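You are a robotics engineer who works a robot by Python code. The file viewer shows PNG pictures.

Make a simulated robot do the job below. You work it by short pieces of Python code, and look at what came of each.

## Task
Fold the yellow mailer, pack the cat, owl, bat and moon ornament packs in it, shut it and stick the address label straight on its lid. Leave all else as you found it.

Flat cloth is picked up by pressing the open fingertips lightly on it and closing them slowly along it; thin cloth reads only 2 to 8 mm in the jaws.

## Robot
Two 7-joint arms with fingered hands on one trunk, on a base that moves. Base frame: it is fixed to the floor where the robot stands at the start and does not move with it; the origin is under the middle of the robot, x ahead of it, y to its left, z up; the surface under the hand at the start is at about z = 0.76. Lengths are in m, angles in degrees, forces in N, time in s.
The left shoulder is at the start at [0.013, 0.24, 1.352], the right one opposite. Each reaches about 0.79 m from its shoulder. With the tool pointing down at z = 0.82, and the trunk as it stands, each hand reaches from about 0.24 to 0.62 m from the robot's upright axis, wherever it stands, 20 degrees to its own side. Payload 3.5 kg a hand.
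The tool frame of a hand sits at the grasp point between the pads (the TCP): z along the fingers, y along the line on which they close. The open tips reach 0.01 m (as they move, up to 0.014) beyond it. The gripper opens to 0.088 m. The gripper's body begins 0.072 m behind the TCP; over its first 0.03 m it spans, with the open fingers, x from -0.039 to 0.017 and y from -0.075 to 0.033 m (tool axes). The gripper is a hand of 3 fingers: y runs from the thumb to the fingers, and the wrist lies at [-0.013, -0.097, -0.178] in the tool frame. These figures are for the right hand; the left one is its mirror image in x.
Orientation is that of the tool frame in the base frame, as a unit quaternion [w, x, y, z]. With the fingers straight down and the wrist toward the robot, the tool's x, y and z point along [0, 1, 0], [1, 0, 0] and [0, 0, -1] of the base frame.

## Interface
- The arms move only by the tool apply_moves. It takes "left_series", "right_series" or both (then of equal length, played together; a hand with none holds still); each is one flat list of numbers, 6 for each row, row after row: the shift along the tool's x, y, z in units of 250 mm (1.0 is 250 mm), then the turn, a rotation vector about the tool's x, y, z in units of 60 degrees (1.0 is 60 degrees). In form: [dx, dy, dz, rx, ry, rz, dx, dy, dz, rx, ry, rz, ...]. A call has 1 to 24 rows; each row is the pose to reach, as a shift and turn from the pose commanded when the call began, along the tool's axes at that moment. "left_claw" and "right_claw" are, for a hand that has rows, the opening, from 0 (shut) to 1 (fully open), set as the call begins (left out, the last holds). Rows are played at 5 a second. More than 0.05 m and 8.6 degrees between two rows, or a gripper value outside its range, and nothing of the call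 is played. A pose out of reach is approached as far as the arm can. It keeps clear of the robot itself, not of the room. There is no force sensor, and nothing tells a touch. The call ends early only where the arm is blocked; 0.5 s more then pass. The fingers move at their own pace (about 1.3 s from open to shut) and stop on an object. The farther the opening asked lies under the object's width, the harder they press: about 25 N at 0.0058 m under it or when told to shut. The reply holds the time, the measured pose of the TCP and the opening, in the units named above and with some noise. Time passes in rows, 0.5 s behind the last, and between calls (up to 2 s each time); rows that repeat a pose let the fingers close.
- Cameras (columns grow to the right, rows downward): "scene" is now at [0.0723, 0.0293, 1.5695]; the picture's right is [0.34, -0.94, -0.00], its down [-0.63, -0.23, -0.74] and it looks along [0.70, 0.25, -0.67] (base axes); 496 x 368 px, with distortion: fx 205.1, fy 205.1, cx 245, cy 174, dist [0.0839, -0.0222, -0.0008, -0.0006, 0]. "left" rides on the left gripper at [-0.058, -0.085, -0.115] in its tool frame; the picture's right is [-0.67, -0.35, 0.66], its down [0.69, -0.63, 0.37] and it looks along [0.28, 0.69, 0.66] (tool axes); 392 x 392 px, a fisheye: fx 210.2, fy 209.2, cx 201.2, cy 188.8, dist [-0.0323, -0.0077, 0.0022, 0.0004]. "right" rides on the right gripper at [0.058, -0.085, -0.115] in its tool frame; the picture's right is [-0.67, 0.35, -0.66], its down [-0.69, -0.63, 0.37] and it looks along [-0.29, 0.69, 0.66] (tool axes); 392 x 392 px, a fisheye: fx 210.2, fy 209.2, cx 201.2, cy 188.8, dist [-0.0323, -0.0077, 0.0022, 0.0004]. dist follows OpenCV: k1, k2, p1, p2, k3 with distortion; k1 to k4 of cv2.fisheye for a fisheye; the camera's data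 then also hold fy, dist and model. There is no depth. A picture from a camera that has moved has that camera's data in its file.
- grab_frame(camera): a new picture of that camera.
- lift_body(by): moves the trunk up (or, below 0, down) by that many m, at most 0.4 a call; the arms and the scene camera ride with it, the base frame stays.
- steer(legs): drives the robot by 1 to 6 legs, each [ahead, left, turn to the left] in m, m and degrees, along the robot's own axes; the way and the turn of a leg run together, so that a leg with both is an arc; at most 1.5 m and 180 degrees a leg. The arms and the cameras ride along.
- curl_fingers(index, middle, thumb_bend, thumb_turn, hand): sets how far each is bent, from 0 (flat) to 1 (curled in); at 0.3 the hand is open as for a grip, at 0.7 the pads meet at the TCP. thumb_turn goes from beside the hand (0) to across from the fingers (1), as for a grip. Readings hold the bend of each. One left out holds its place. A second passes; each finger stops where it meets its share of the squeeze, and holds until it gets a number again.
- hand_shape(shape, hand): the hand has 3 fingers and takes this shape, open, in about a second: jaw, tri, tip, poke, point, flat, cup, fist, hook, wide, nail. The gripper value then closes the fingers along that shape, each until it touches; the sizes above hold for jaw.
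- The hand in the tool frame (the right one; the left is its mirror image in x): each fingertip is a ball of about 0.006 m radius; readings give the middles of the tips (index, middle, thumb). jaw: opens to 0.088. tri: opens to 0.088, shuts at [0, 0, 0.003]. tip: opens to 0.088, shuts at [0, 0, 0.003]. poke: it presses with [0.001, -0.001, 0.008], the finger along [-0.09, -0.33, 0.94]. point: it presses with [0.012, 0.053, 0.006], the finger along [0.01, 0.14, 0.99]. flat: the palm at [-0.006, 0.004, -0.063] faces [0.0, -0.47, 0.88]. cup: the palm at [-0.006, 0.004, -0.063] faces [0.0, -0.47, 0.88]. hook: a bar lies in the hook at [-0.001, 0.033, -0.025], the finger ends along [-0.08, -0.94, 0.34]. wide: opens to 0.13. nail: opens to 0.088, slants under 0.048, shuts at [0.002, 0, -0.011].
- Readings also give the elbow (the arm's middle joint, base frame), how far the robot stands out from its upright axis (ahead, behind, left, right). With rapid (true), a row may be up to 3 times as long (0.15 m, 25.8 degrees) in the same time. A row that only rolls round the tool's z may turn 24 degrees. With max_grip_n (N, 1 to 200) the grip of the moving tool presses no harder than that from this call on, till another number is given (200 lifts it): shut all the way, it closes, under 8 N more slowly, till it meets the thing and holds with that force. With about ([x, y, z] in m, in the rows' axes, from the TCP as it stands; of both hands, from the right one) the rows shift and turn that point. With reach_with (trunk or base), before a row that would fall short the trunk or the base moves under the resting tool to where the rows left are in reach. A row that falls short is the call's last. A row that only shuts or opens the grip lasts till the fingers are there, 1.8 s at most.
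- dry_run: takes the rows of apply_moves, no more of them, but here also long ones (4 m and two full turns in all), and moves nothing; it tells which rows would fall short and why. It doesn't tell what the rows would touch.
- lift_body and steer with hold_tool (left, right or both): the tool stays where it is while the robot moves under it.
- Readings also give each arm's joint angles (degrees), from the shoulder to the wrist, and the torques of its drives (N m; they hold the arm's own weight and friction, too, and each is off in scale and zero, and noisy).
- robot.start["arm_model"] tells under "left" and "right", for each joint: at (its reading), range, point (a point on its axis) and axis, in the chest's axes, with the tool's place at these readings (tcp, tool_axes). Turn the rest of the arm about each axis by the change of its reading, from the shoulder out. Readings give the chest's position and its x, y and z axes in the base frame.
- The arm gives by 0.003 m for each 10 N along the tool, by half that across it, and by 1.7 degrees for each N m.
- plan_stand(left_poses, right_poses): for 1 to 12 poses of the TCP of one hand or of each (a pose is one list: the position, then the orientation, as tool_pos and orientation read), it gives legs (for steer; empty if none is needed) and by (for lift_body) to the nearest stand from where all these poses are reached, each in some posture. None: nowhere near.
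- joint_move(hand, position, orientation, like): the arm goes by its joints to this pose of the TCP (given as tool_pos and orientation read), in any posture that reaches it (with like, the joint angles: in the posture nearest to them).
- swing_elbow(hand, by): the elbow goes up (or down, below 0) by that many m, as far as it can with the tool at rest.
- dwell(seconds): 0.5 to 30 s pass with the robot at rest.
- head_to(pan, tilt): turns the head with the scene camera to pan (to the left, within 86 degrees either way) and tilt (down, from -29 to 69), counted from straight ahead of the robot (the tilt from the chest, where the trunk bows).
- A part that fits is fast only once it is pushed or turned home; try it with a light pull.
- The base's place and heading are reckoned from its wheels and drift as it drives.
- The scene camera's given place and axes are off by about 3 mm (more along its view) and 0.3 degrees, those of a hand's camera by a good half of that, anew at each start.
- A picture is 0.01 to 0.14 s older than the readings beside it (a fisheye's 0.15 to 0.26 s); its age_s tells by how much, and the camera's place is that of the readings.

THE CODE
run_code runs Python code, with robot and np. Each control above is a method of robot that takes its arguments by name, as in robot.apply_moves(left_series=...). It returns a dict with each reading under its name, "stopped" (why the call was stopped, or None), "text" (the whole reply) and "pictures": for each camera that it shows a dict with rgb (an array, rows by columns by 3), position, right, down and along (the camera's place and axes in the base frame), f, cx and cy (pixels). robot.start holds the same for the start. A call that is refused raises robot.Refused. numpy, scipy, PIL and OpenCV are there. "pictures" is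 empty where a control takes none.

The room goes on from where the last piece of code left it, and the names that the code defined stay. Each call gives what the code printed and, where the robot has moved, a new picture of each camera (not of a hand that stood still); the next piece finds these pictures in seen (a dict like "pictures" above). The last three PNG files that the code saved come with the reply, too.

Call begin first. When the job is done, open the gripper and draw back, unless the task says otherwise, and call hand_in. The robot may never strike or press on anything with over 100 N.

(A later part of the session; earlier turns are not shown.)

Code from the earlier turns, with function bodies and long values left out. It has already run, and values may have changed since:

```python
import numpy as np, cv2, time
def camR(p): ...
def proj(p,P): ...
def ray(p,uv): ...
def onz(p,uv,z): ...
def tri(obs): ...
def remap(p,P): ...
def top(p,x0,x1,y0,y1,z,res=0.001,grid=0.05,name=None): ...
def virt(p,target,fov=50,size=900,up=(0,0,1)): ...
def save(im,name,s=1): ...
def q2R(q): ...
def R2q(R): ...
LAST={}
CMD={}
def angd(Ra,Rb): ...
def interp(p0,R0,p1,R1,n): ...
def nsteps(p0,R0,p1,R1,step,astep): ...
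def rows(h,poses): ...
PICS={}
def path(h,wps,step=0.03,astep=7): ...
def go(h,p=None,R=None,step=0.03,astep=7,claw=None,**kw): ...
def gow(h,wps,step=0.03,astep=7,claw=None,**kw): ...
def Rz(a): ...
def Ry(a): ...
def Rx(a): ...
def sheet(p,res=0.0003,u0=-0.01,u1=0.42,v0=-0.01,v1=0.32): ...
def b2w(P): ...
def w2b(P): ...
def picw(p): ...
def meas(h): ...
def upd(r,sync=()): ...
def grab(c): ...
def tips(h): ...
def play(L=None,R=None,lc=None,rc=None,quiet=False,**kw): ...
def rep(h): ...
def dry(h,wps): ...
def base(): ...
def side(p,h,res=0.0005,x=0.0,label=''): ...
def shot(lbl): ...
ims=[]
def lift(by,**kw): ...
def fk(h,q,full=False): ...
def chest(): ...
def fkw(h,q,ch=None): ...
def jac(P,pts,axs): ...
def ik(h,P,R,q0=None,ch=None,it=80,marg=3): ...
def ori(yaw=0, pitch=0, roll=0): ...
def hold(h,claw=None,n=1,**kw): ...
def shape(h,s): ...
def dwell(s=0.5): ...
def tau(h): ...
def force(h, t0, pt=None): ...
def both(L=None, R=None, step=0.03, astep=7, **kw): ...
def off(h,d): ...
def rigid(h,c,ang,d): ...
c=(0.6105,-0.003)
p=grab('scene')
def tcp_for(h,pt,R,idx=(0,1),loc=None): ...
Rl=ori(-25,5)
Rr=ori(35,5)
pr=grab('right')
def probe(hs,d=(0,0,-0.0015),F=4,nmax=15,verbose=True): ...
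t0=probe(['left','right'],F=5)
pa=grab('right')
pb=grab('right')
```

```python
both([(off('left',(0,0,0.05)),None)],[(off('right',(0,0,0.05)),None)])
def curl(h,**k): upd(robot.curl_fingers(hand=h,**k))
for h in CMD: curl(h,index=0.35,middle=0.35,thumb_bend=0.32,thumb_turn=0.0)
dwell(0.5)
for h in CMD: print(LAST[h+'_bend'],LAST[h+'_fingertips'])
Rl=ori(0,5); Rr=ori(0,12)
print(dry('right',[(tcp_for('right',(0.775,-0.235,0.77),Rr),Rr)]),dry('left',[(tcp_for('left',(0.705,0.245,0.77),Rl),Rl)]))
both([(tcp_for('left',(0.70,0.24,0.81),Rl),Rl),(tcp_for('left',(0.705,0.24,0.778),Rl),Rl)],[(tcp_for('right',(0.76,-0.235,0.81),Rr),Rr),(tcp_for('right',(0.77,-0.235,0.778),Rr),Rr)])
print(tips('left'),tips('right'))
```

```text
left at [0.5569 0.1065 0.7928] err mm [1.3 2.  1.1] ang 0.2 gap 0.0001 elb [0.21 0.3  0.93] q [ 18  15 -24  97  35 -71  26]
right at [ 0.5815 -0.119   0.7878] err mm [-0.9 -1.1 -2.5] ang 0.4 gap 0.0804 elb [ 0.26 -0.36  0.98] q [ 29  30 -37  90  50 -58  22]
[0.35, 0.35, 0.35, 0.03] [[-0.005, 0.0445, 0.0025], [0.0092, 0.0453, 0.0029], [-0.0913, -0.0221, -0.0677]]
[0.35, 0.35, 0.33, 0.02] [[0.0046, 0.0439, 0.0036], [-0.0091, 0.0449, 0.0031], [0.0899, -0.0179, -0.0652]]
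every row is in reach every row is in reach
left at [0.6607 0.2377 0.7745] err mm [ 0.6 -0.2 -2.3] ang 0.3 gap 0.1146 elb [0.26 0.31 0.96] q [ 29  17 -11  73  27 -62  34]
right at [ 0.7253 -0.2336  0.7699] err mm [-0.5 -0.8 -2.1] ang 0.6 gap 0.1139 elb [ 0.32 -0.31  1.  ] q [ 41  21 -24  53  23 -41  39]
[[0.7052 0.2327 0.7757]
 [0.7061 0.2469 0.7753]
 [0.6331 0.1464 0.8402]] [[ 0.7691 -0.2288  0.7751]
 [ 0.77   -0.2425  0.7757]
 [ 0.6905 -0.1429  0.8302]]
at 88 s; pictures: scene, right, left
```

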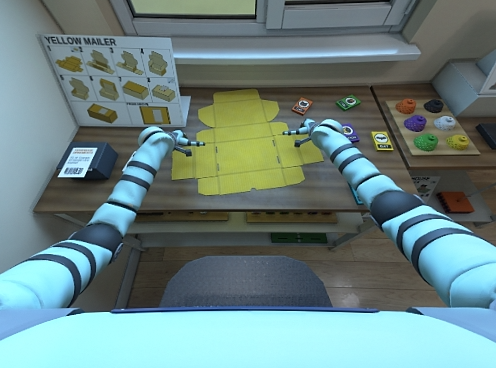

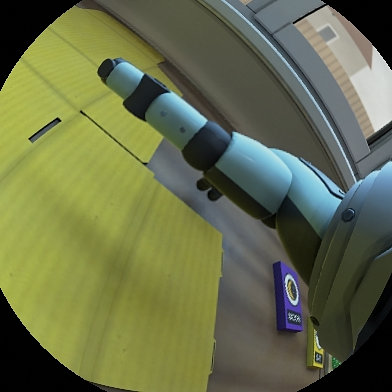

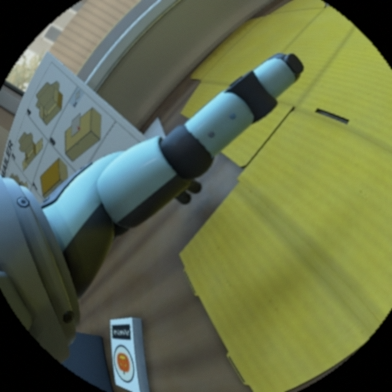

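```python
both([(off('left',(0,0,-0.005)),None)],[(off('right',(0,0,-0.005)),None)],quiet=True)
t0=probe(['left','right'],d=(0,0,-0.001),F=1.8,nmax=8)
xl=tips('left')[:2,0].mean(); xr=tips('right')[:2,0].mean()
both([(off('left',(0.675-xl,0,0)),None)],[(off('right',(0.675-xr,0,0)),None)],step=0.008)
print(tips('left'),tips('right'))
p=grab('scene'); top(p,0.3,1.0,-0.45,0.45,0.763,0.001,name='a.png');
```

```text
left tip [0.7715 0.7711 0.8359] F [ 0.7 -0.3 -0.7] | right tip [0.7703 0.7709 0.8254] F [-2.  -0.3  1.5]
left tip [0.7711 0.7707 0.8355] F [ 0.7 -0.3 -0.5] | right tip [0.7681 0.7687 0.8232] F [ 1.   0.1 -0.7]
left tip [0.7697 0.7693 0.8341] F [ 1.2 -0.3 -1. ] | right tip [0.7662 0.7668 0.8213] F [ 0.3  0.1 -0.3]
left tip [0.7665 0.7662 0.8308] F [ 2.3 -0.4 -1.6] | right tip [0.7661 0.7667 0.8212] F [ 1.8  0.1 -1.3]
left tip [0.7678 0.7675 0.8321] F [ 2.1 -0.3 -1.5] | right tip [0.7653 0.7659 0.8204] F [ 3.3  0.1 -3.5]
left tip [0.7659 0.766  0.8301] F [ 2.9 -0.4 -4.1] | right tip [0.7653 0.7658 0.8202] F [ 3.8  0.5 -4.1]
left at [0.63   0.2393 0.766 ] err mm [0.6 1.4 0.2] ang 0.2 gap 0.1159 elb [0.23 0.31 0.94] q [ 23  17 -11  80  25 -63  35]
right at [ 0.6312 -0.2325  0.7618] err mm [-1.   0.2 -0.2] ang 0.6 gap 0.1144 elb [ 0.23 -0.34  0.95] q [ 22  24 -22  81  18 -52  46]
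[[0.6766 0.2359 0.7684]
 [0.6766 0.2484 0.7662]
 [0.6019 0.1479 0.8313]] [[ 0.6767 -0.2274  0.7667]
 [ 0.6756 -0.2414  0.7672]
 [ 0.5962 -0.1418  0.822 ]]
at 94 s; pictures: scene, right, left, a.png
```

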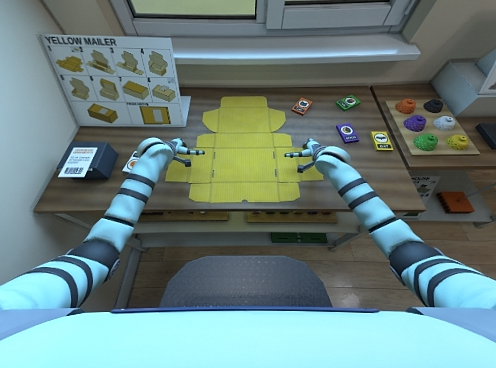

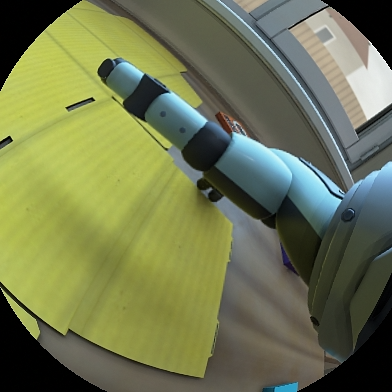

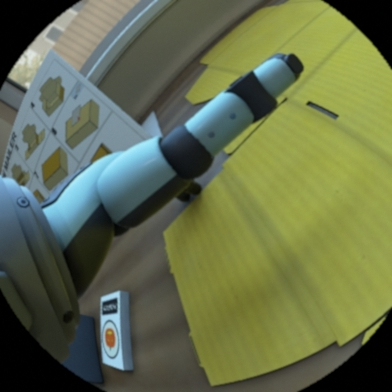

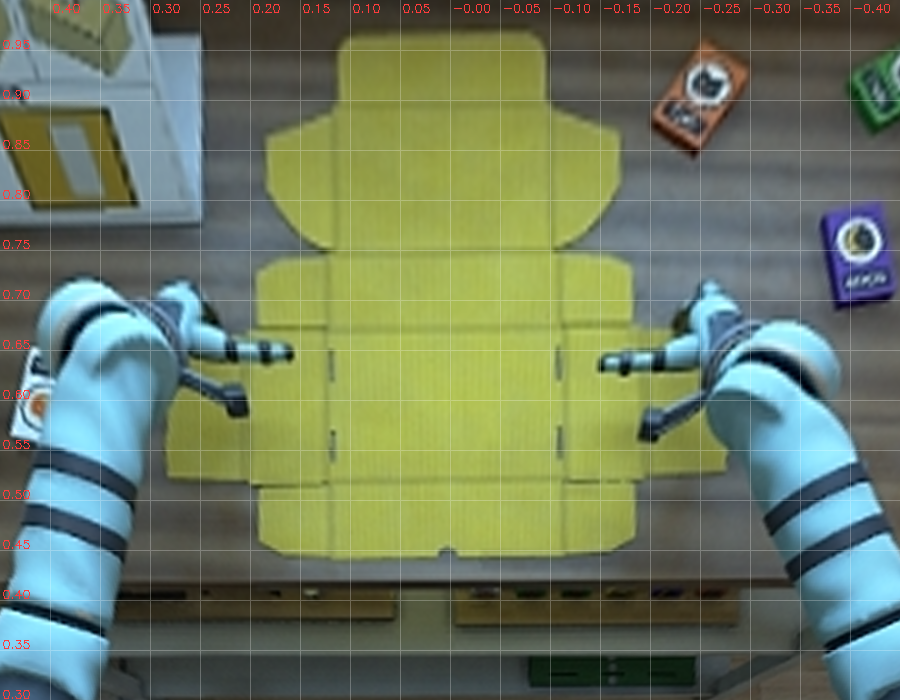

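```python
both([(off('left',(-0.096,0,0.0003)),None)],[(off('right',(-0.096,0,0.0003)),None)],step=0.008)
print(tips('left'),tips('right'))
both([(off('left',(0.006,0,0)),None),(off('left',(0.006,0,0.07)),None)],[(off('right',(0.006,0,0)),None),(off('right',(0.006,0,0.07)),None)],step=0.015)
p=grab('scene'); top(p,0.3,1.0,-0.45,0.45,0.763,0.001,name='a.png');
```

```text
left at [0.531  0.2399 0.7667] err mm [-2.4  2.   0.6] ang 0.3 gap 0.1149 elb [0.14 0.32 0.92] q [  5  17 -11 102  24 -69  37]
right at [ 0.5353 -0.2329  0.7615] err mm [-0.9 -0.1 -0.8] ang 0.2 gap 0.1138 elb [ 0.14 -0.36  0.93] q [  5  25 -21 102  14 -58  50]
[[0.5761 0.2356 0.7678]
 [0.5717 0.2474 0.7689]
 [0.5031 0.1483 0.8319]] [[ 0.5791 -0.228   0.7674]
 [ 0.5789 -0.2485  0.7684]
 [ 0.5001 -0.1421  0.8214]]
left at [0.5405 0.2397 0.8364] err mm [1.1 1.8 0.3] ang 0.1 gap 0.1146 elb [0.16 0.33 0.92] q [  9  18  -8 112  32 -86  42]
right at [ 0.5426 -0.2334  0.8323] err mm [ 0.4 -0.6 -0. ] ang 0.4 gap 0.1147 elb [ 0.15 -0.37  0.94] q [  8  27 -18 112  24 -73  51]
at 99 s; pictures: scene, right, left, a.png
```

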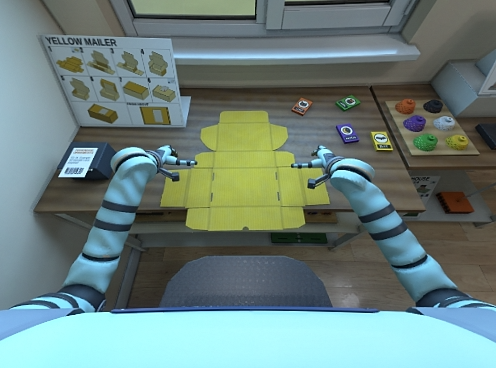

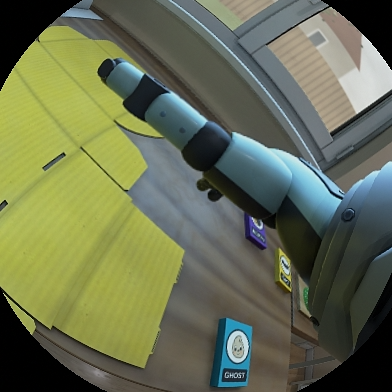

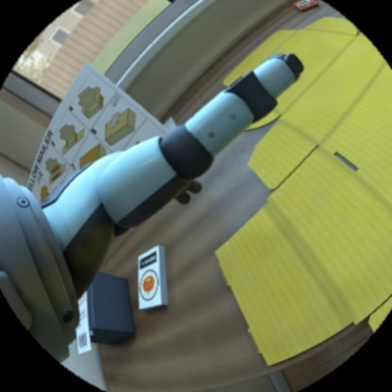

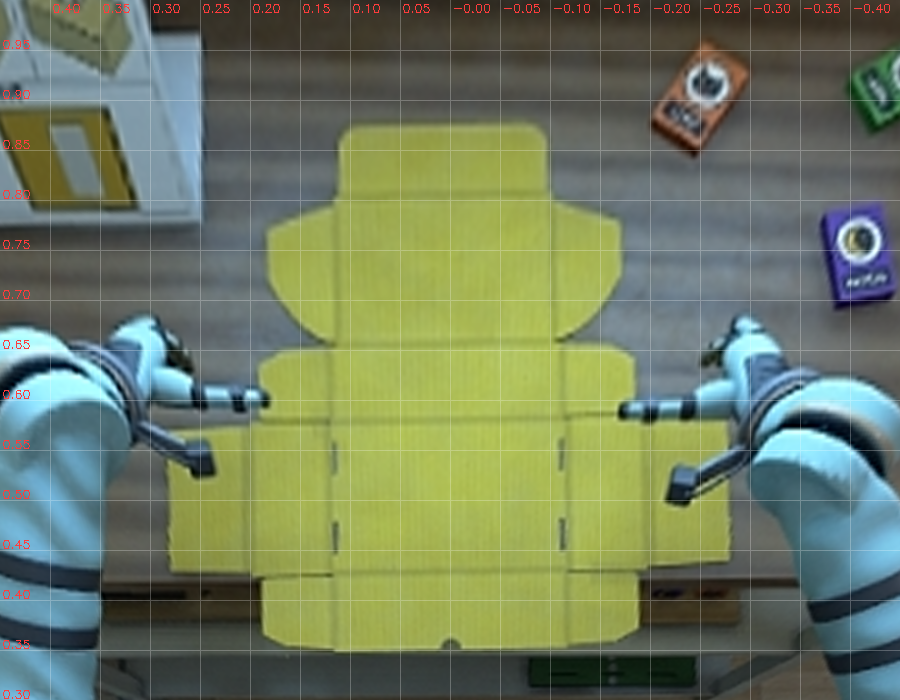

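```python
shape('left','jaw'); shape('right','flat'); dwell(0.5)
Rl=ori(-70,0); Rr=ori(45,20)
print(dry('left',[((0.50,0.03,0.80),Rl),((0.50,0.03,0.77),Rl)]))
print(LAST['right_fingertips'])
MID=np.array([-0.009,0.089,-0.016])
for pt in [(0.33,-0.03,0.80),(0.33,-0.03,0.74),(0.368,-0.02,0.745),(0.44,-0.02,0.825)]:
    print(dry('right',[(tcp_for('right',pt,Rr,loc=MID),Rr)]), ik('right',tcp_for('right',pt,Rr,loc=MID),Rr)[0].round())
gow('left',[((0.50,0.08,0.84),Rl),((0.497,0.03,0.779),Rl)],claw=0.45)
t0=probe(['left'],F=10)
```

```text
every row is in reach
[[0.0093, 0.0812, -0.0204], [-0.0089, 0.0893, -0.0162], [0.0346, 0.0468, -0.0396]]
every row is in reach [-21.  38. -48. 123.  -4. -24.  24.]
right hand would fall short: row 1 (row 1: the arm would meet the robot's body; short by 0.009 m and 1.0 degrees; the last pose is in reach with the trunk moved by -0.05 m; with reach_with the robot looks for a place from which the rows are in reach) [-19.  33. -48. 108. -11. -13.  23.]
right hand would fall short: row 1 (row 1: the arm would meet the robot's body; short by 0.038 m and 5.0 degrees; the last pose is in reach with the trunk moved by -0.1 m; with reach_with the robot looks for a place from which the rows are in reach) [-12.  33. -49. 107.  -5. -18.  24.]
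every row is in reach [ -1.  37. -46. 119.  16. -36.  24.]
left at [0.4976 0.0317 0.7766] err mm [ 0.6  1.7 -2.4] ang 0.4 gap 0.0395 elb [0.24 0.3  0.94] q [ 26  16 -33  90  67 -78 -11]
left tip [0.7735 0.7731 0.7748] F [ 0.4 -0.5 -0.6]
left tip [0.7713 0.7709 0.7726] F [ 0.3 -0.3 -0.5]
left tip [0.7702 0.7698 0.7715] F [-0.7  0.4  0.4]
left tip [0.77   0.7697 0.7712] F [ 0.7  0.8 -2.4]
left tip [0.7685 0.7696 0.7709] F [ 0.3 -1.  -7.7]
left tip [0.7695 0.7697 0.7706] F [ 0. -0. -7.]
left tip [0.7694 0.77   0.769 ] F [  2.6  -2.6 -14.1]
at 109 s; pictures: scene, right, left
```

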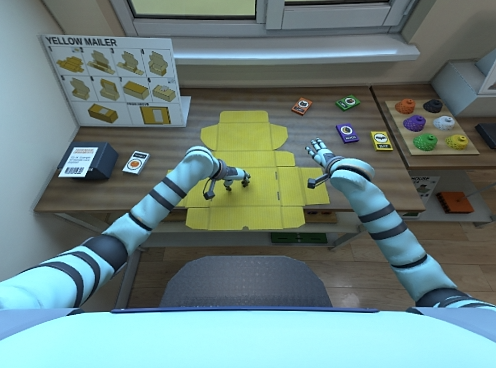

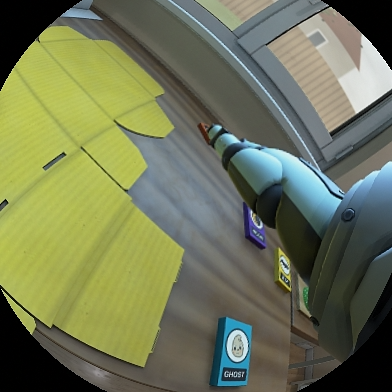

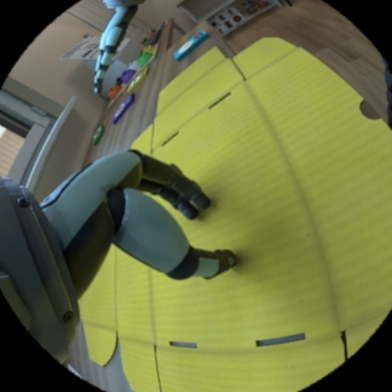

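```python
go('left',off('left',(0,0,0.03)))
def steer(legs,**kw):
    r=robot.steer(legs=legs,**kw); upd(r,('left','right')); print('base',base(),r['stopped'],'L',meas('left')[0],'R',meas('right')[0]); return r
steer([[-0.06,0,0]],hold_tool='both'); dwell(0.5); upd(LAST,('left','right'))
for pt in [(0.33,-0.05,0.80),(0.33,-0.05,0.74),(0.368,-0.03,0.745),(0.44,-0.03,0.825)]:
    print(dry('right',[(tcp_for('right',pt,Rr,loc=MID),Rr)]))
gow('right',[(tcp_for('right',(0.42,-0.14,0.86),Rr,loc=MID),ori(25,12)),(tcp_for('right',(0.33,-0.06,0.82),Rr,loc=MID),Rr)])
pr=grab('right'); pl=grab('left')
save(np.hstack([top(q,0.3,0.7,-0.25,0.25,0.763,0.0008) for q in (pr,pl)]),'a.png')
```

```text
left at [0.4971 0.0305 0.7973] err mm [ 0.1  0.5 -1.2] ang 0.3 gap 0.0406 elb [0.25 0.3  0.95] q [ 27  18 -33  94  68 -82  -7]
base (array([ 0.0128, -0.0029]), 0.3000000000000007) None L [0.4983 0.0307 0.7981] R [ 0.5439 -0.233   0.8308]
every row is in reach
every row is in reach
every row is in reach
every row is in reach
right at [ 0.2668 -0.1083  0.7741] err mm [-1.5  0.6 -0.4] ang 0.6 gap 0.0 elb [-0.03 -0.42  0.98] q [-15  42 -41 124  16 -28  15]
at 115 s; pictures: scene, right, left, a.png
```

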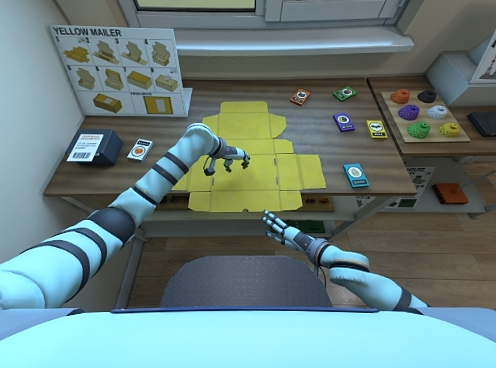

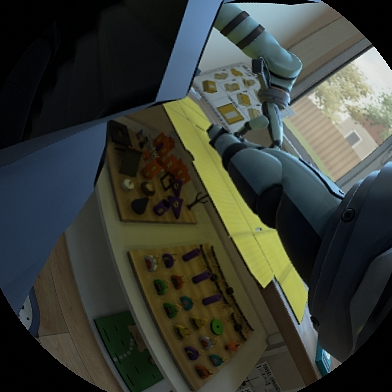

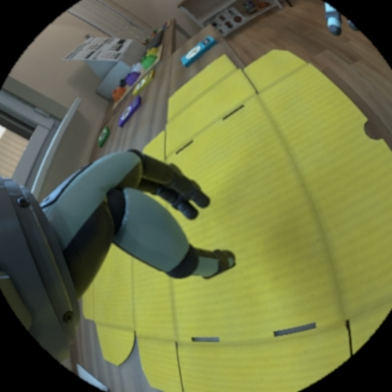

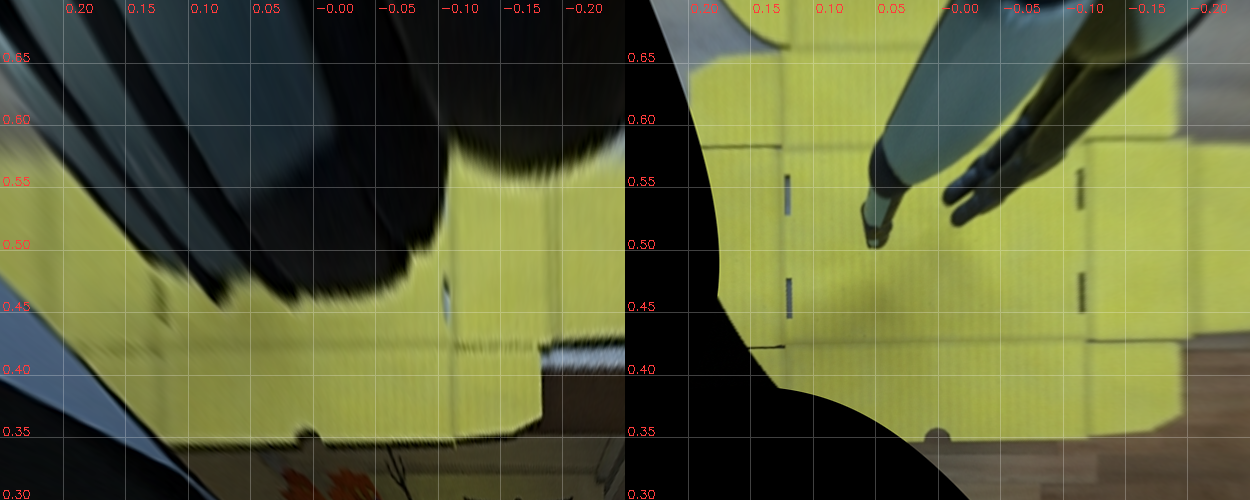

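```python
go('left',(0.497,0.03,0.775),quiet=True); tl=probe(['left'],F=10,verbose=False); print(tips('left'),force('left',tl['left']))
def fw(th,r=0.058,y=-0.03,hx=0.426):
    t=np.radians(th); return np.array([hx,y,0.7615])+r*np.array([-np.cos(t),0,np.sin(t)])+0.0075*np.array([-np.sin(t),0,-np.cos(t)])
def tp(pt,R=None): 
    R=Rr if R is None else R
    return (tcp_for('right',pt,R,loc=MID),R)
gow('right',[tp((0.33,-0.05,0.74)),tp((0.366,-0.03,0.738)),tp((0.368,-0.03,0.744))],step=0.02)
t0=tau('right'); ims=[]
for th in (10,20,35,50,70,90):
    gow('right',[tp(fw(th))],step=0.008,quiet=True)
    print(th,tips('right')[1],np.round(force('right',t0,tips('right')[1]),1),'L',np.round(force('left',tl['left']),1),tips('left')[:,2])
    if th in (20,50,90): ims.append(PICS['left']['rgb'])
save(np.hstack(ims),'a.png')
```

```text
[[0.5015 0.0043 0.7705]
 [0.5143 0.0101 0.771 ]
 [0.4875 0.0556 0.7725]] [  0.507   -0.8631 -11.9588]
STOPPED None ["right hand out of reach, approached as far as the arm can: row 6 (row 6: the arm would meet the robot's body; short by 0.009 m and 0.0 degrees)"] L [0.4972 0.0305 0.774 ] R [ 0.2715 -0.0953  0.6937]
Traceback (most recent call last):
  File "code28", line 8, in <module>
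    gow('right',[tp((0.33,-0.05,0.74)),tp((0.366,-0.03,0.738)),tp((0.368,-0.03,0.744))],step=0.02)
    ~~~^^^^^^^^^^^^^^^^^^^^^^^^^^^^^^^^^^^^^^^^^^^^^^^^^^^^^^^^^^^^^^^^^^^^^^^^^^^^^^^^^^^^^^^^^^^
RuntimeError: stopped
at 120 s; pictures: scene, right, left
```

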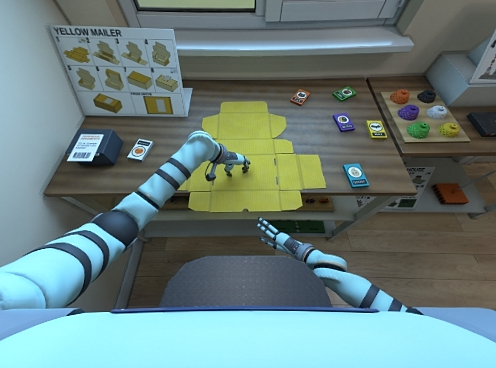

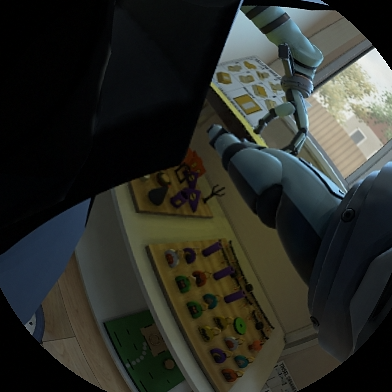

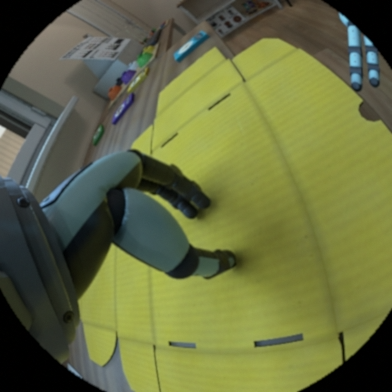

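```python
def fw(th,r=0.058,y=-0.065,hx=0.427):
    t=np.radians(th); return np.array([hx,y,0.7615])+r*np.array([-np.cos(t),0,np.sin(t)])+0.0075*np.array([-np.sin(t),0,-np.cos(t)])
wp=[tp((0.34,-0.07,0.74)),tp((0.366,-0.065,0.738)),tp((0.368,-0.065,0.744))]
d=dry('right',wp+[tp(fw(th)) for th in (10,20,35,50,70,90,110,130)]); print(d)
assert d.startswith('every')
gow('right',wp,step=0.02)
t0=tau('right'); ims=[]
for th in (10,20,35,50,70,90):
    gow('right',[tp(fw(th))],step=0.008,quiet=True)
    print(th,tips('right')[1],np.round(force('right',t0,tips('right')[1]),1),'L',np.round(force('left',tl['left']),1),tips('left')[:,2])
    if th in (20,50,90): ims.append(grab('left')['rgb'])
save(np.hstack(ims),'a.png')
```

```text
every row is in reach
right at [ 0.3077 -0.1153  0.6999] err mm [ 1.4 -1.3  1.4] ang 0.5 gap 0.0 elb [ 0.03 -0.41  0.96] q [ -4  39 -47 104  16 -15  13]
10 [ 0.37   -0.0651  0.7586] [-0.3  0.   1.1] L [-0.1  1.2 -9.8] [0.7694 0.77   0.7695]
20 [ 0.3704 -0.0672  0.7769] [1.2 1.6 1.5] L [ -0.5   0.8 -10.7] [0.7698 0.7704 0.7698]
35 [ 0.3779 -0.0653  0.7877] [1.  0.6 2. ] L [  0.2  -0.9 -10.7] [0.769  0.7691 0.7693]
50 [ 0.3824 -0.0661  0.7925] [1.6 0.1 3.3] L [ -1.6   0.6 -11.4] [0.7696 0.7696 0.7704]
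70 [ 0.401  -0.0637  0.815 ] [ 2.4 -1.3  2.7] L [-4.1  2.4 -8. ] [0.7691 0.7692 0.7699]
90 [ 0.4223 -0.0632  0.8292] [ 5.   1.1 -1. ] L [-3.   1.7 -8.9] [0.7695 0.77   0.77  ]
at 129 s; pictures: scene, right, a.png
```

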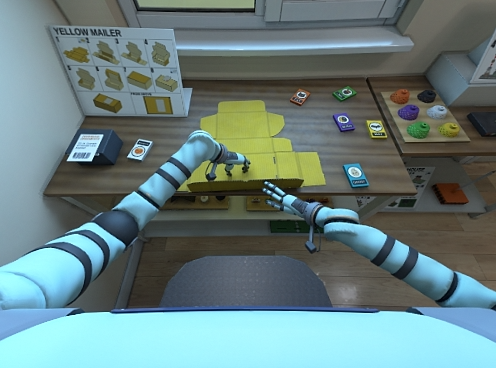

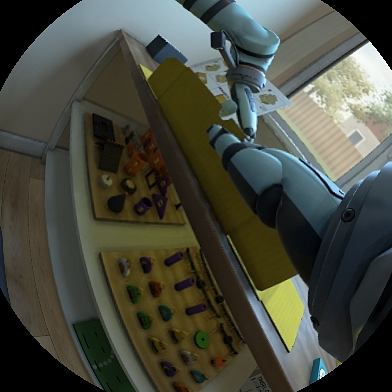

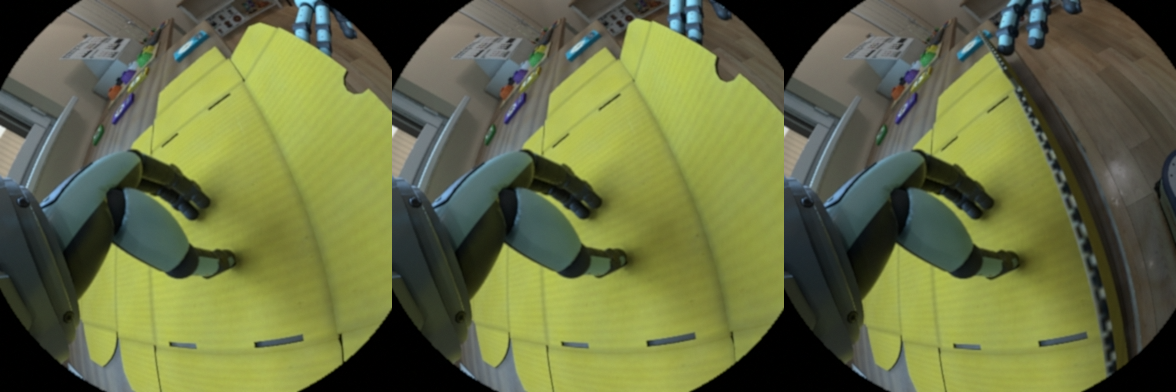

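```python
lib6=r'''
G=dict(a=0.078,b=0.121,H=0.078,eb=0.1175,el=0.072,so=0.079,br=0.008,si=0.073,bh=0.079,ld=0.149,lw=0.109,tk=0.069,df=0.069)
def T4(R=None,t=(0,0,0)):
    M=np.eye(4); M[:3,3]=t
    if R is not None: M[:3,:3]=R
    return M
def frames(S):
    g=G; B=T4(Rz(S['yaw'])@Ry(S.get('pitch',0))@Rx(S.get('roll',0)),(S['x'],S['y'],S.get('z',0.7615))); F={'base':B}; A=lambda k:S.get(k,0)
    # each panel frame: x outward from its crease, y along the crease, z inner face normal
    def child(M,t,dirdeg,ang): return M@T4(Rz(dirdeg),t)@T4(Ry(-ang))
    F['F']=child(B,(-g['a'],0,0),180,A('F')); F['B']=child(B,(g['a'],0,0),0,A('B'))
    F['FL']=child(F['F'],(0,-g['eb'],0),-90,A('FL')); F['FR']=child(F['F'],(0,g['eb'],0),90,A('FR'))
    F['BL']=child(F['B'],(0,g['eb'],0),90,A('BL')); F['BR']=child(F['B'],(0,-g['eb'],0),-90,A('BR'))
    for s,sg in (('L',1),('R',-1)):
        F[s]=child(B,(0,sg*g['b'],0),sg*90,A(s)); F[s+'b']=child(F[s],(g['so'],0,0),0,A(s+'i')/2); F[s+'i']=child(F[s+'b'],(g['br'],0,0),0,A(s+'i')/2)
    F['lid']=child(F['B'],(g['bh'],0,0),0,A('lid')); F['T']=child(F['lid'],(g['ld'],0,0),0,A('T'))
    F['DL']=child(F['lid'],(0,g['lw'],0),90,A('DL')); F['DR']=child(F['lid'],(0,-g['lw'],0),-90,A('DR'))
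    return F
def outlines():
    g=G; rect=lambda x0,x1,w:[(x0,-w),(x1,-w),(x1,w),(x0,w)]
    ear=[(0,0.003),(g['el'],0.003),(g['el'],0.060),(0.048,0.074),(0,0.074)]
    dust=[(0,0.003),(0.02,0.009),(0.042,0.028),(g['df'],0.072),(g['df'],0.122),(0,0.143)]
    mir=lambda L:[(x,-y) for x,y in L]
    O={'base':rect(-g['a'],g['a'],g['b']),'F':rect(0,g['H'],g['eb']),'B':rect(0,g['bh'],g['eb']),'FL':ear,'FR':mir(ear),'BL':mir(ear),'BR':ear,
       'lid':rect(0,g['ld'],g['lw']),'T':[(0,-0.104),(0.055,-0.104),(g['tk'],-0.09),(g['tk'],0.09),(0.055,0.104),(0,0.104)],'DL':mir(dust),'DR':dust}
    for s in 'LR': O[s]=rect(0,g['so'],0.077); O[s+'b']=rect(0,g['br'],0.074); O[s+'i']=rect(0,g['si'],0.072)
    return O
def pt(S,k,x,y=0,z=0): return (frames(S)[k]@np.array([x,y,z,1.]))[:3]
def overlay(p,S,s=3,keys=None,col=(255,0,0),im=None):
    im=cv2.resize(p['rgb'],None,fx=s,fy=s,interpolation=cv2.INTER_CUBIC) if im is None else im; F=frames(S)
    for k,L in outlines().items():
        if keys and k not in keys: continue
        L=np.array(L+[L[0]]); Q=np.vstack([np.linspace(L[i],L[i+1],10) for i in range(len(L)-1)])
        P=np.c_[Q,np.zeros(len(Q)),np.ones(len(Q))]@F[k].T; uv=(proj(p,P[:,:3])+0.5)*s-0.5
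        for a,b in zip(uv[:-1],uv[1:]):
            if min(a.min(),b.min())>-3000: cv2.line(im,tuple(np.round(a*16).astype(int).tolist()),tuple(np.round(b*16).astype(int).tolist()),col,1,cv2.LINE_AA,4)
    return im
def crop(p,S,s=4,m=20,box=None):
    im=overlay(p,S,s)
    if box is None:
        uv=proj(p,np.array([[0.33,0.32,0.76],[0.33,-0.32,0.76],[0.9,0.3,0.76],[0.6,0,1.08]])); box=(uv[:,0].min(),uv[:,1].min(),uv[:,0].max(),uv[:,1].max())
    x0,y0,x1,y1=[max(0,int(v*s)) for v in box]; return im[y0:y1,x0:x1]
'''
open('lib6.py','w').write(lib6); exec(lib6)
dwell(0.5); rep('right'); p90=grab('left')
gow('right',[tp(fw(70)),tp(fw(50)),tp(fw(35))],step=0.01); dwell(1)
p1=grab('left')
S=dict(x=0.5045,y=0.001,yaw=1.0)
save(overlay(pl,S,3),'a.png'); S['F']=60
save(overlay(p1,S,3),'b.png')
```

```text
right at [ 0.3601 -0.113   0.7767] err mm [2.2 0.9 2.7] ang 0.6 gap 0.0 elb [ 0.07 -0.44  0.98] q [  4  44 -44 115  27 -28  20]
right at [ 0.3152 -0.1139  0.7442] err mm [ 1.7 -0.   1.1] ang 0.4 gap 0.0 elb [ 0.03 -0.43  0.97] q [ -4  42 -45 113  20 -23  16]
at 132 s; pictures: scene, right, a.png, b.png
```

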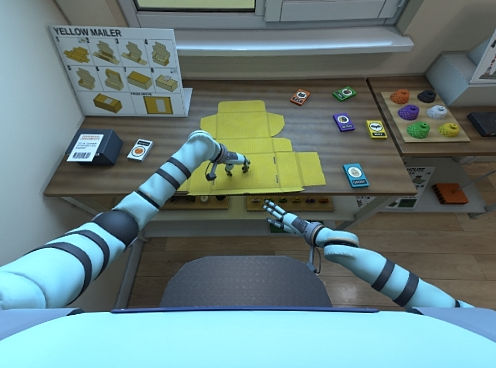

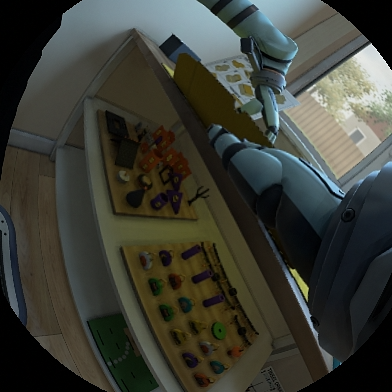

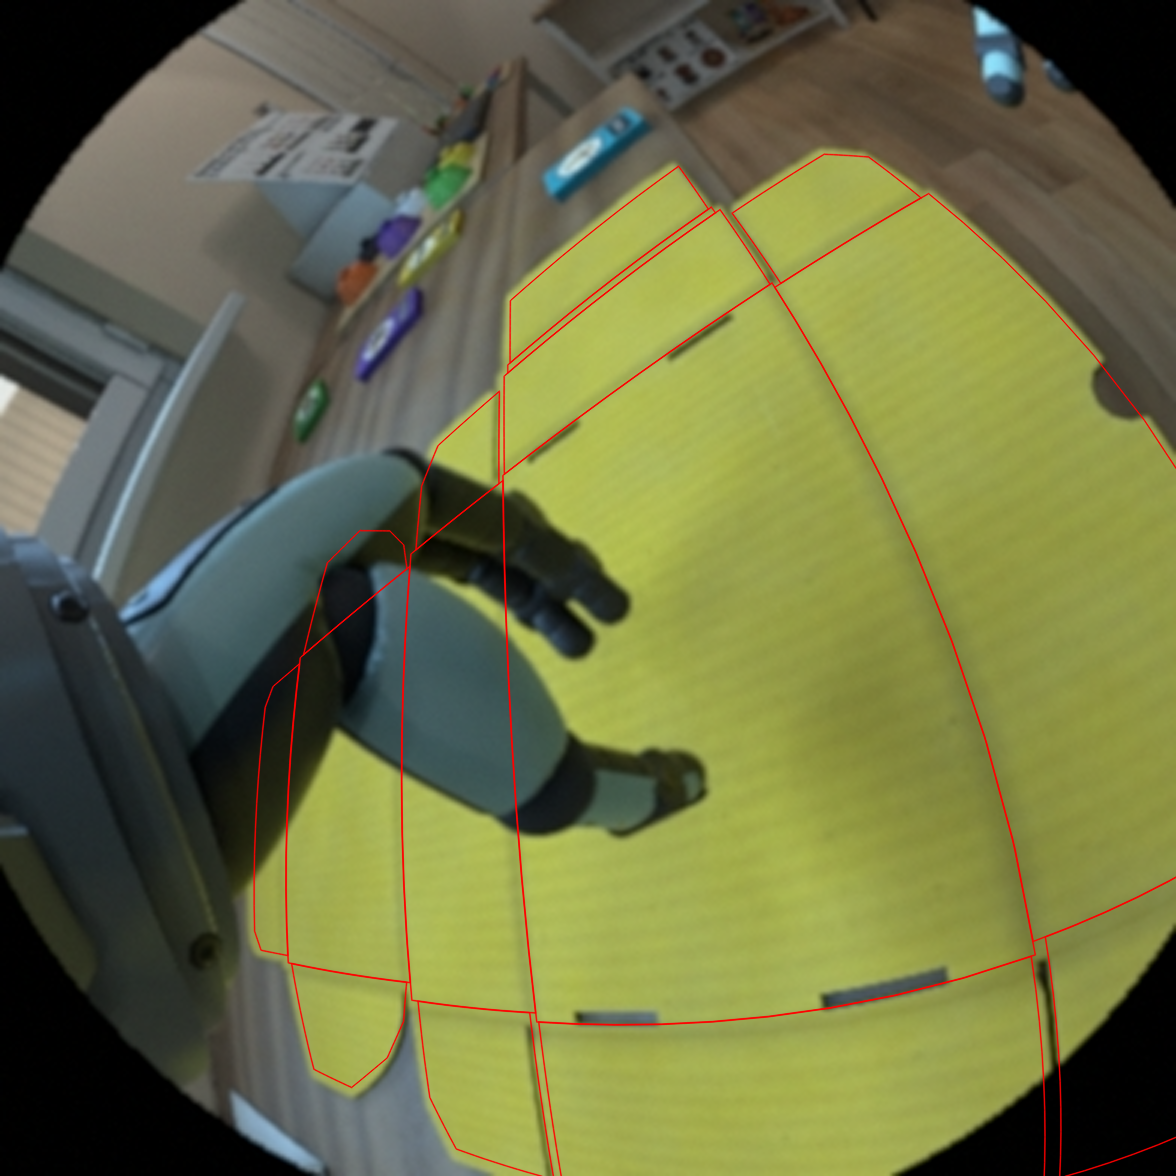

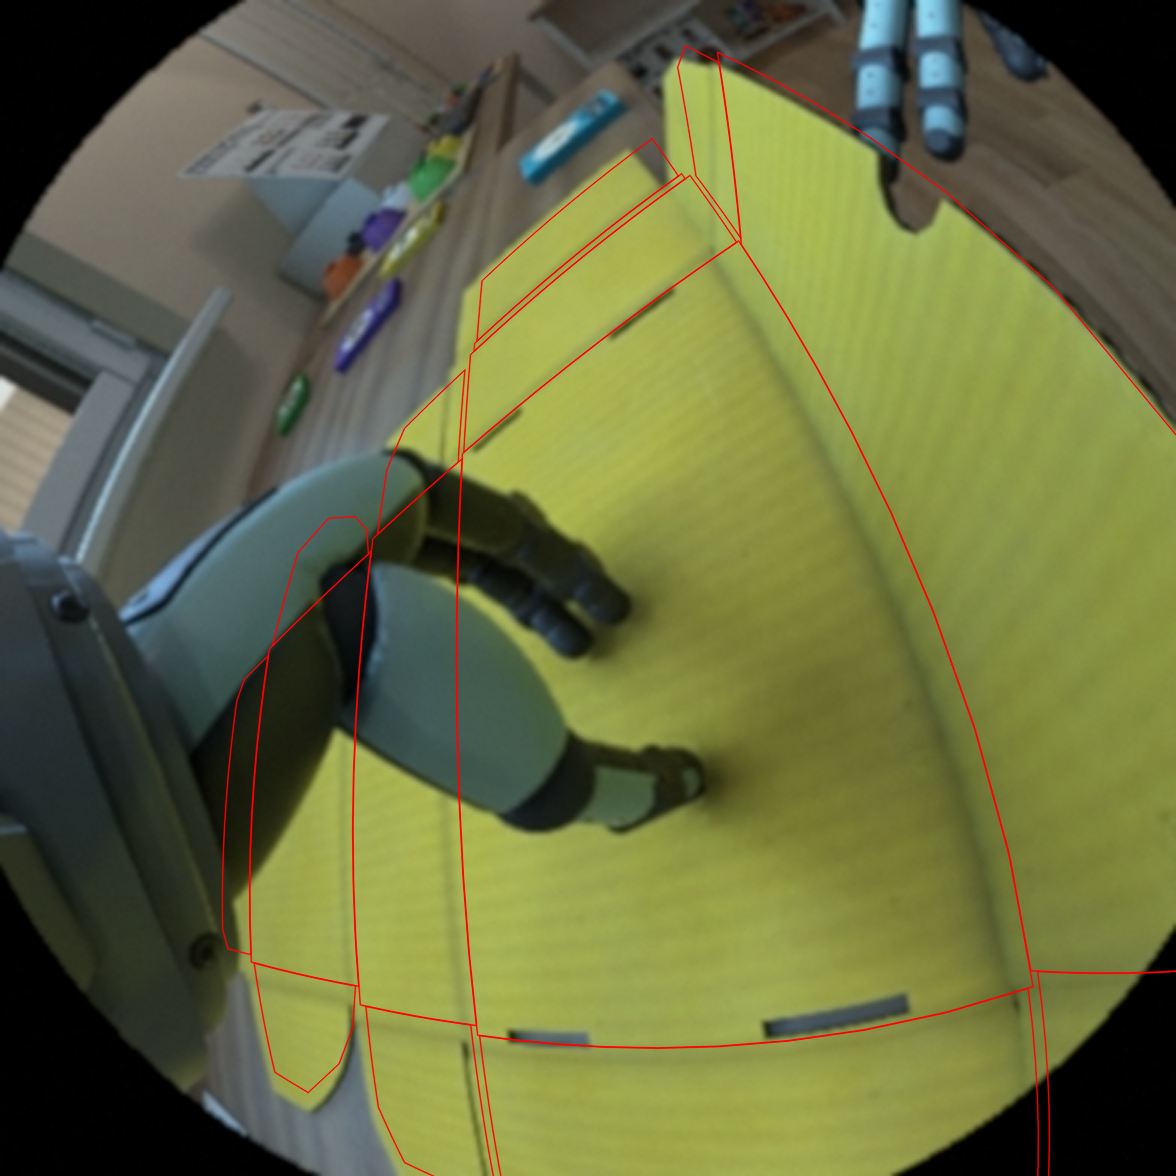

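```python
G['b']=0.1225
gow('left',[(off('left',(0,0,0.015)),None),((0.525,0.0,0.783),ori(-80,0)),((0.525,0.0,0.776),None)],step=0.015,quiet=True)
tl=probe(['left'],F=18,verbose=False); print(tips('left'),force('left',tl['left']))
HX=0.433
def fw(th,r=0.060,y=-0.03): 
    t=np.radians(th); return np.array([HX,y,0.7615])+r*np.array([-np.cos(t),0,np.sin(t)])+0.0075*np.array([-np.sin(t),0,-np.cos(t)])
Rr=ori(35,10)
wp=[tp(fw(50,y=-0.05)+[-0.01,0,0])]+[tp(fw(th)) for th in (70,85,100)]
print(dry('right',wp+[tp(fw(122))]))
gow('right',wp,step=0.008); t0=tau('right')
for th in (110,122):
    gow('right',[tp(fw(th))],step=0.005,quiet=True); dwell(0.5)
    print(th,fw(th),tips('right')[:2],tips('left')[:,2])
pa=grab('left')
gow('right',[tp(fw(100)),tp(fw(80)),tp(fw(60)+[-0.01,0,0])],step=0.01); dwell(1)
pb=grab('left')
S=dict(x=0.511,y=0.001,yaw=2.0,F=122); a=overlay(pa,S,2); S['F']=92; b=overlay(pb,S,2); save(np.hstack([a,b]),'a.png')
```

```text
[[ 0.5269 -0.0251  0.769 ]
 [ 0.5412 -0.0225  0.7705]
 [ 0.5232  0.0276  0.7696]] [  0.5047  -0.352  -20.1762]
every row is in reach
right at [ 0.3647 -0.0717  0.7908] err mm [ 3.4 -0.4  0.1] ang 0.7 gap 0.0 elb [ 0.06 -0.35  0.93] q [  2  25 -38 119  27 -64  29]
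110 [ 0.4465 -0.03    0.8204] [[ 0.4296 -0.018   0.8256]
 [ 0.4463 -0.0272  0.8243]] [0.7695 0.7697 0.7697]
122 [ 0.4584 -0.03    0.8164] [[ 0.4417 -0.0199  0.8211]
 [ 0.4594 -0.0294  0.8189]] [0.77   0.7693 0.7704]
right at [ 0.3134 -0.0727  0.7792] err mm [ 1.6 -1.4  0.7] ang 0.4 gap 0.0 elb [ 0.01 -0.36  0.93] q [ -6  26 -41 123  19 -60  30]
at 148 s; pictures: scene, right, left, a.png
```

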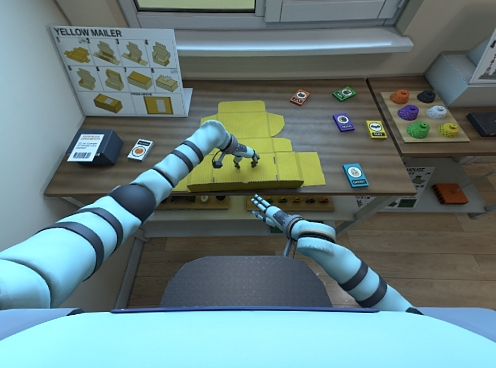

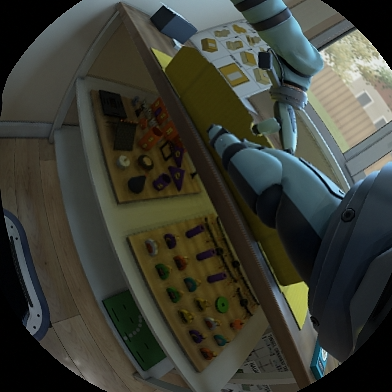

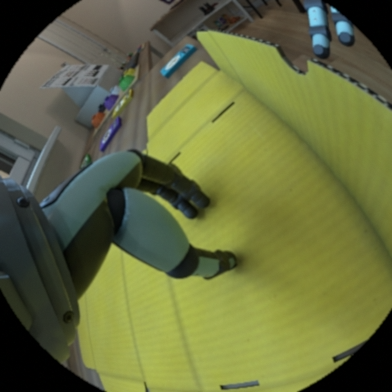

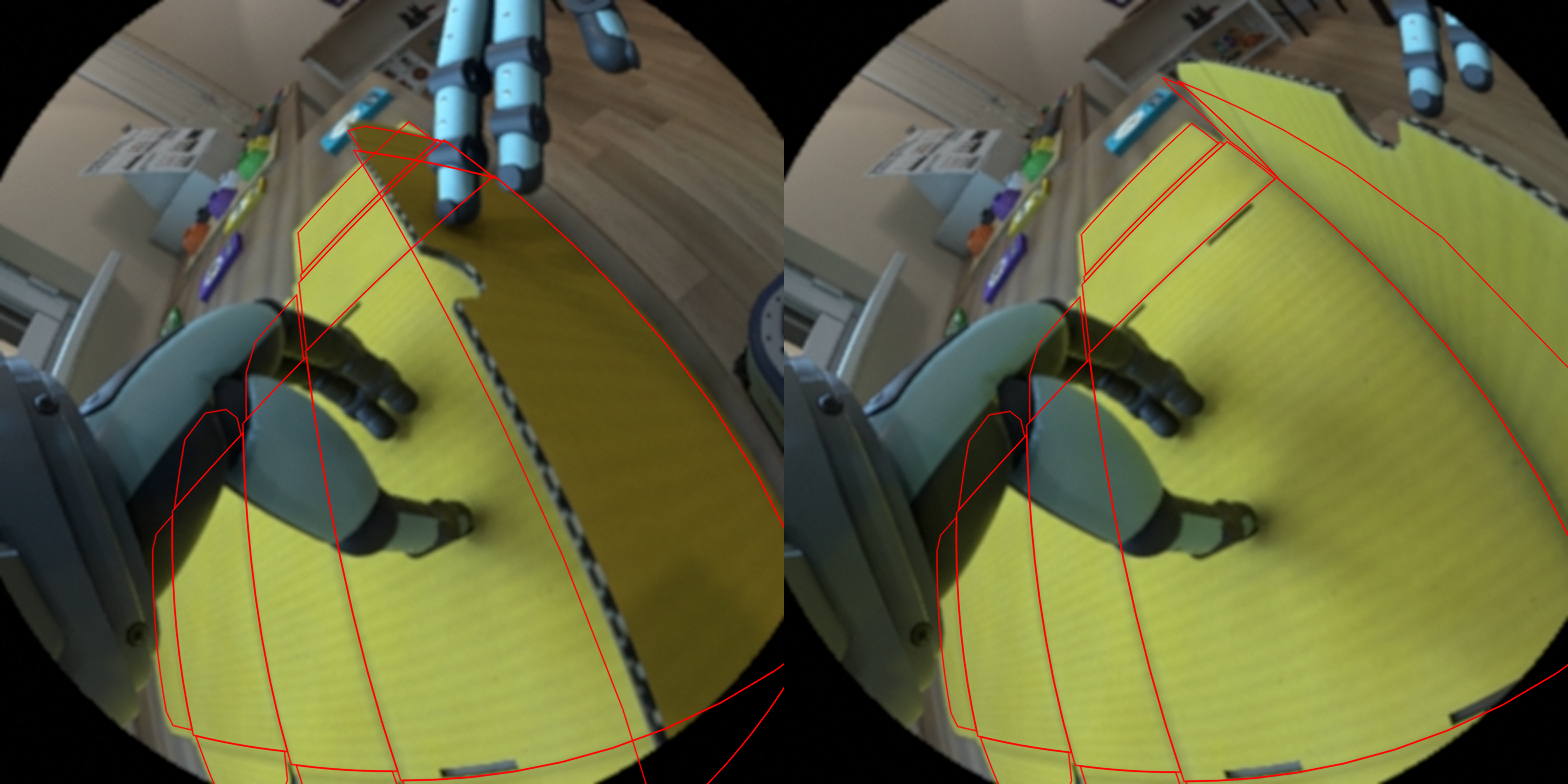

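```python
lib7=r'''
from scipy.optimize import least_squares
def fit(S,free,obs,verbose=True):
    # obs: (pic, panel, point(x,y) or edge ((x,y),(x,y)), pixel)
    sc=np.array([0.001 if k in 'xyz' else 1 for k in free]); rays=[(np.asarray(p['position']),ray(p,uv)[0]) for p,k,g,uv in obs]
    def res(v):
        S2=dict(S); S2.update({k:S.get(k,0)+a for k,a in zip(free,v*sc)}); F=frames(S2); out=[]
        for (p,k,g,uv),(o,r) in zip(obs,rays):
            g=np.array(g,float); W=lambda q:(F[k]@np.array([q[0],q[1],q[2] if len(q)>2 else 0,1]))[:3]
            if g.ndim==1:
                d=W(g)-o; e=d-r*(d@r); out+=list(e*1000)
            else:
                A,B=W(g[0]),W(g[1]); n=np.cross(r,B-A); out.append((A-o)@n/np.linalg.norm(n)*1000)
        return np.r_[out,v*0.01]
    r=least_squares(res,np.zeros(len(free))); S2=dict(S); S2.update({k:round(float(S.get(k,0)+a),4 if k in 'xyz' else 1) for k,a in zip(free,r.x*sc)})
    if verbose: print({k:S2[k] for k in free},'rms mm %.2f'%np.sqrt(np.mean(r.fun[:-len(free)]**2)))
    return S2
FTOP=((0.078,-0.1),(0.078,0.1))
'''
open('lib7.py','w').write(lib7); exec(lib7)
fit(S,['F'],[(pa,'F',FTOP,(575/2,520/2)),(pa,'F',FTOP,(500/2,380/2))])
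S=fit(S,['F'],[(pb,'F',FTOP,((1500-784)/2,168/2)),(pb,'F',FTOP,((1330-784)/2,88/2))])
dwell(10); pb2=grab('left')
save(np.hstack([overlay(pb,S,2),overlay(pb2,S,2)]),'a.png')
```

```text
{'F': 118.4} rms mm 0.29
{'F': 78.5} rms mm 0.03
at 158 s; pictures: scene, left, a.png
```

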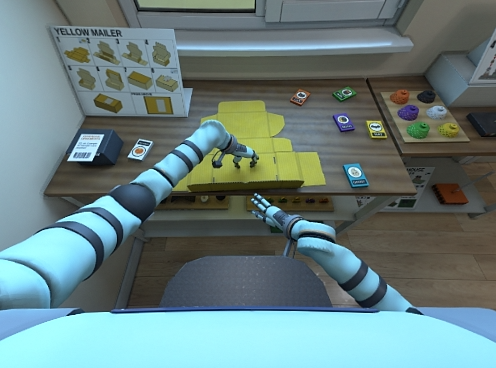

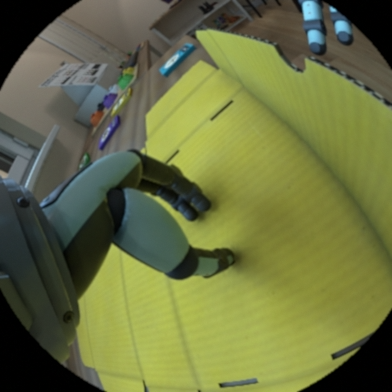

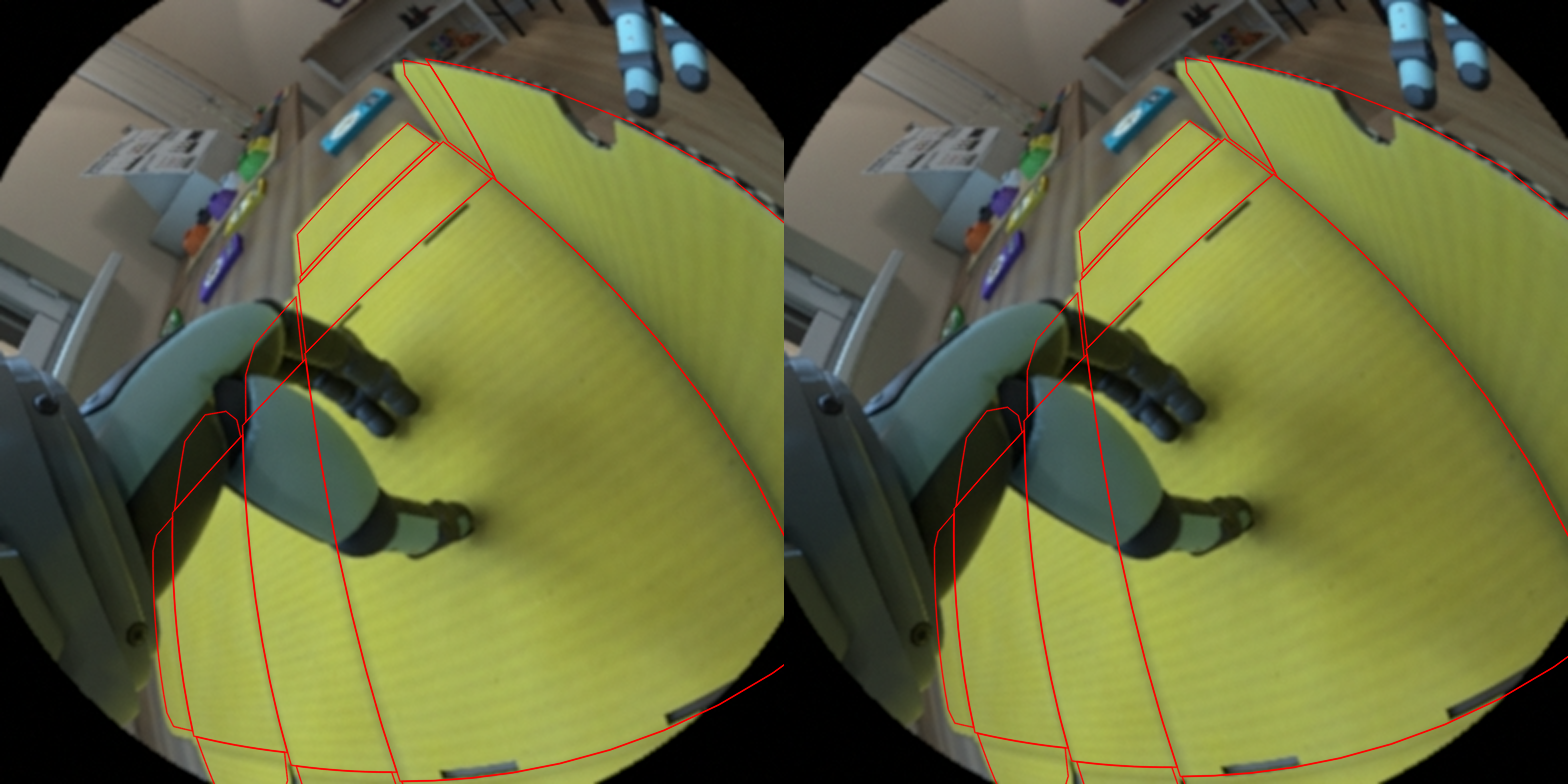

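```python
gow('right',[tp(fw(80)),tp(fw(100)),tp(fw(120))],step=0.01,quiet=True)
gow('right',[tp(fw(130)),tp(fw(138))],step=0.004,quiet=True); dwell(1.5)
pa=grab('left'); print(fw(138),tips('right'))
gow('right',[tp(fw(120)),tp(fw(100)),tp(fw(75)+[-0.01,0,0])],step=0.01); dwell(1)
pb=grab('left')
a=overlay(pa,dict(S,F=135),2); b=overlay(pb,dict(S,F=90),2); save(np.hstack([a,b]),'a.png')
```

```text
[ 0.4726 -0.03    0.8072] [[ 0.457  -0.0185  0.8132]
 [ 0.4758 -0.0291  0.8129]
 [ 0.4136 -0.0204  0.8249]]
right at [ 0.3291 -0.0706  0.7867] err mm [3.5 0.7 0.4] ang 0.3 gap 0.0 elb [ 0.03 -0.36  0.93] q [ -4  26 -40 122  22 -62  30]
at 167 s; pictures: scene, right, a.png
```

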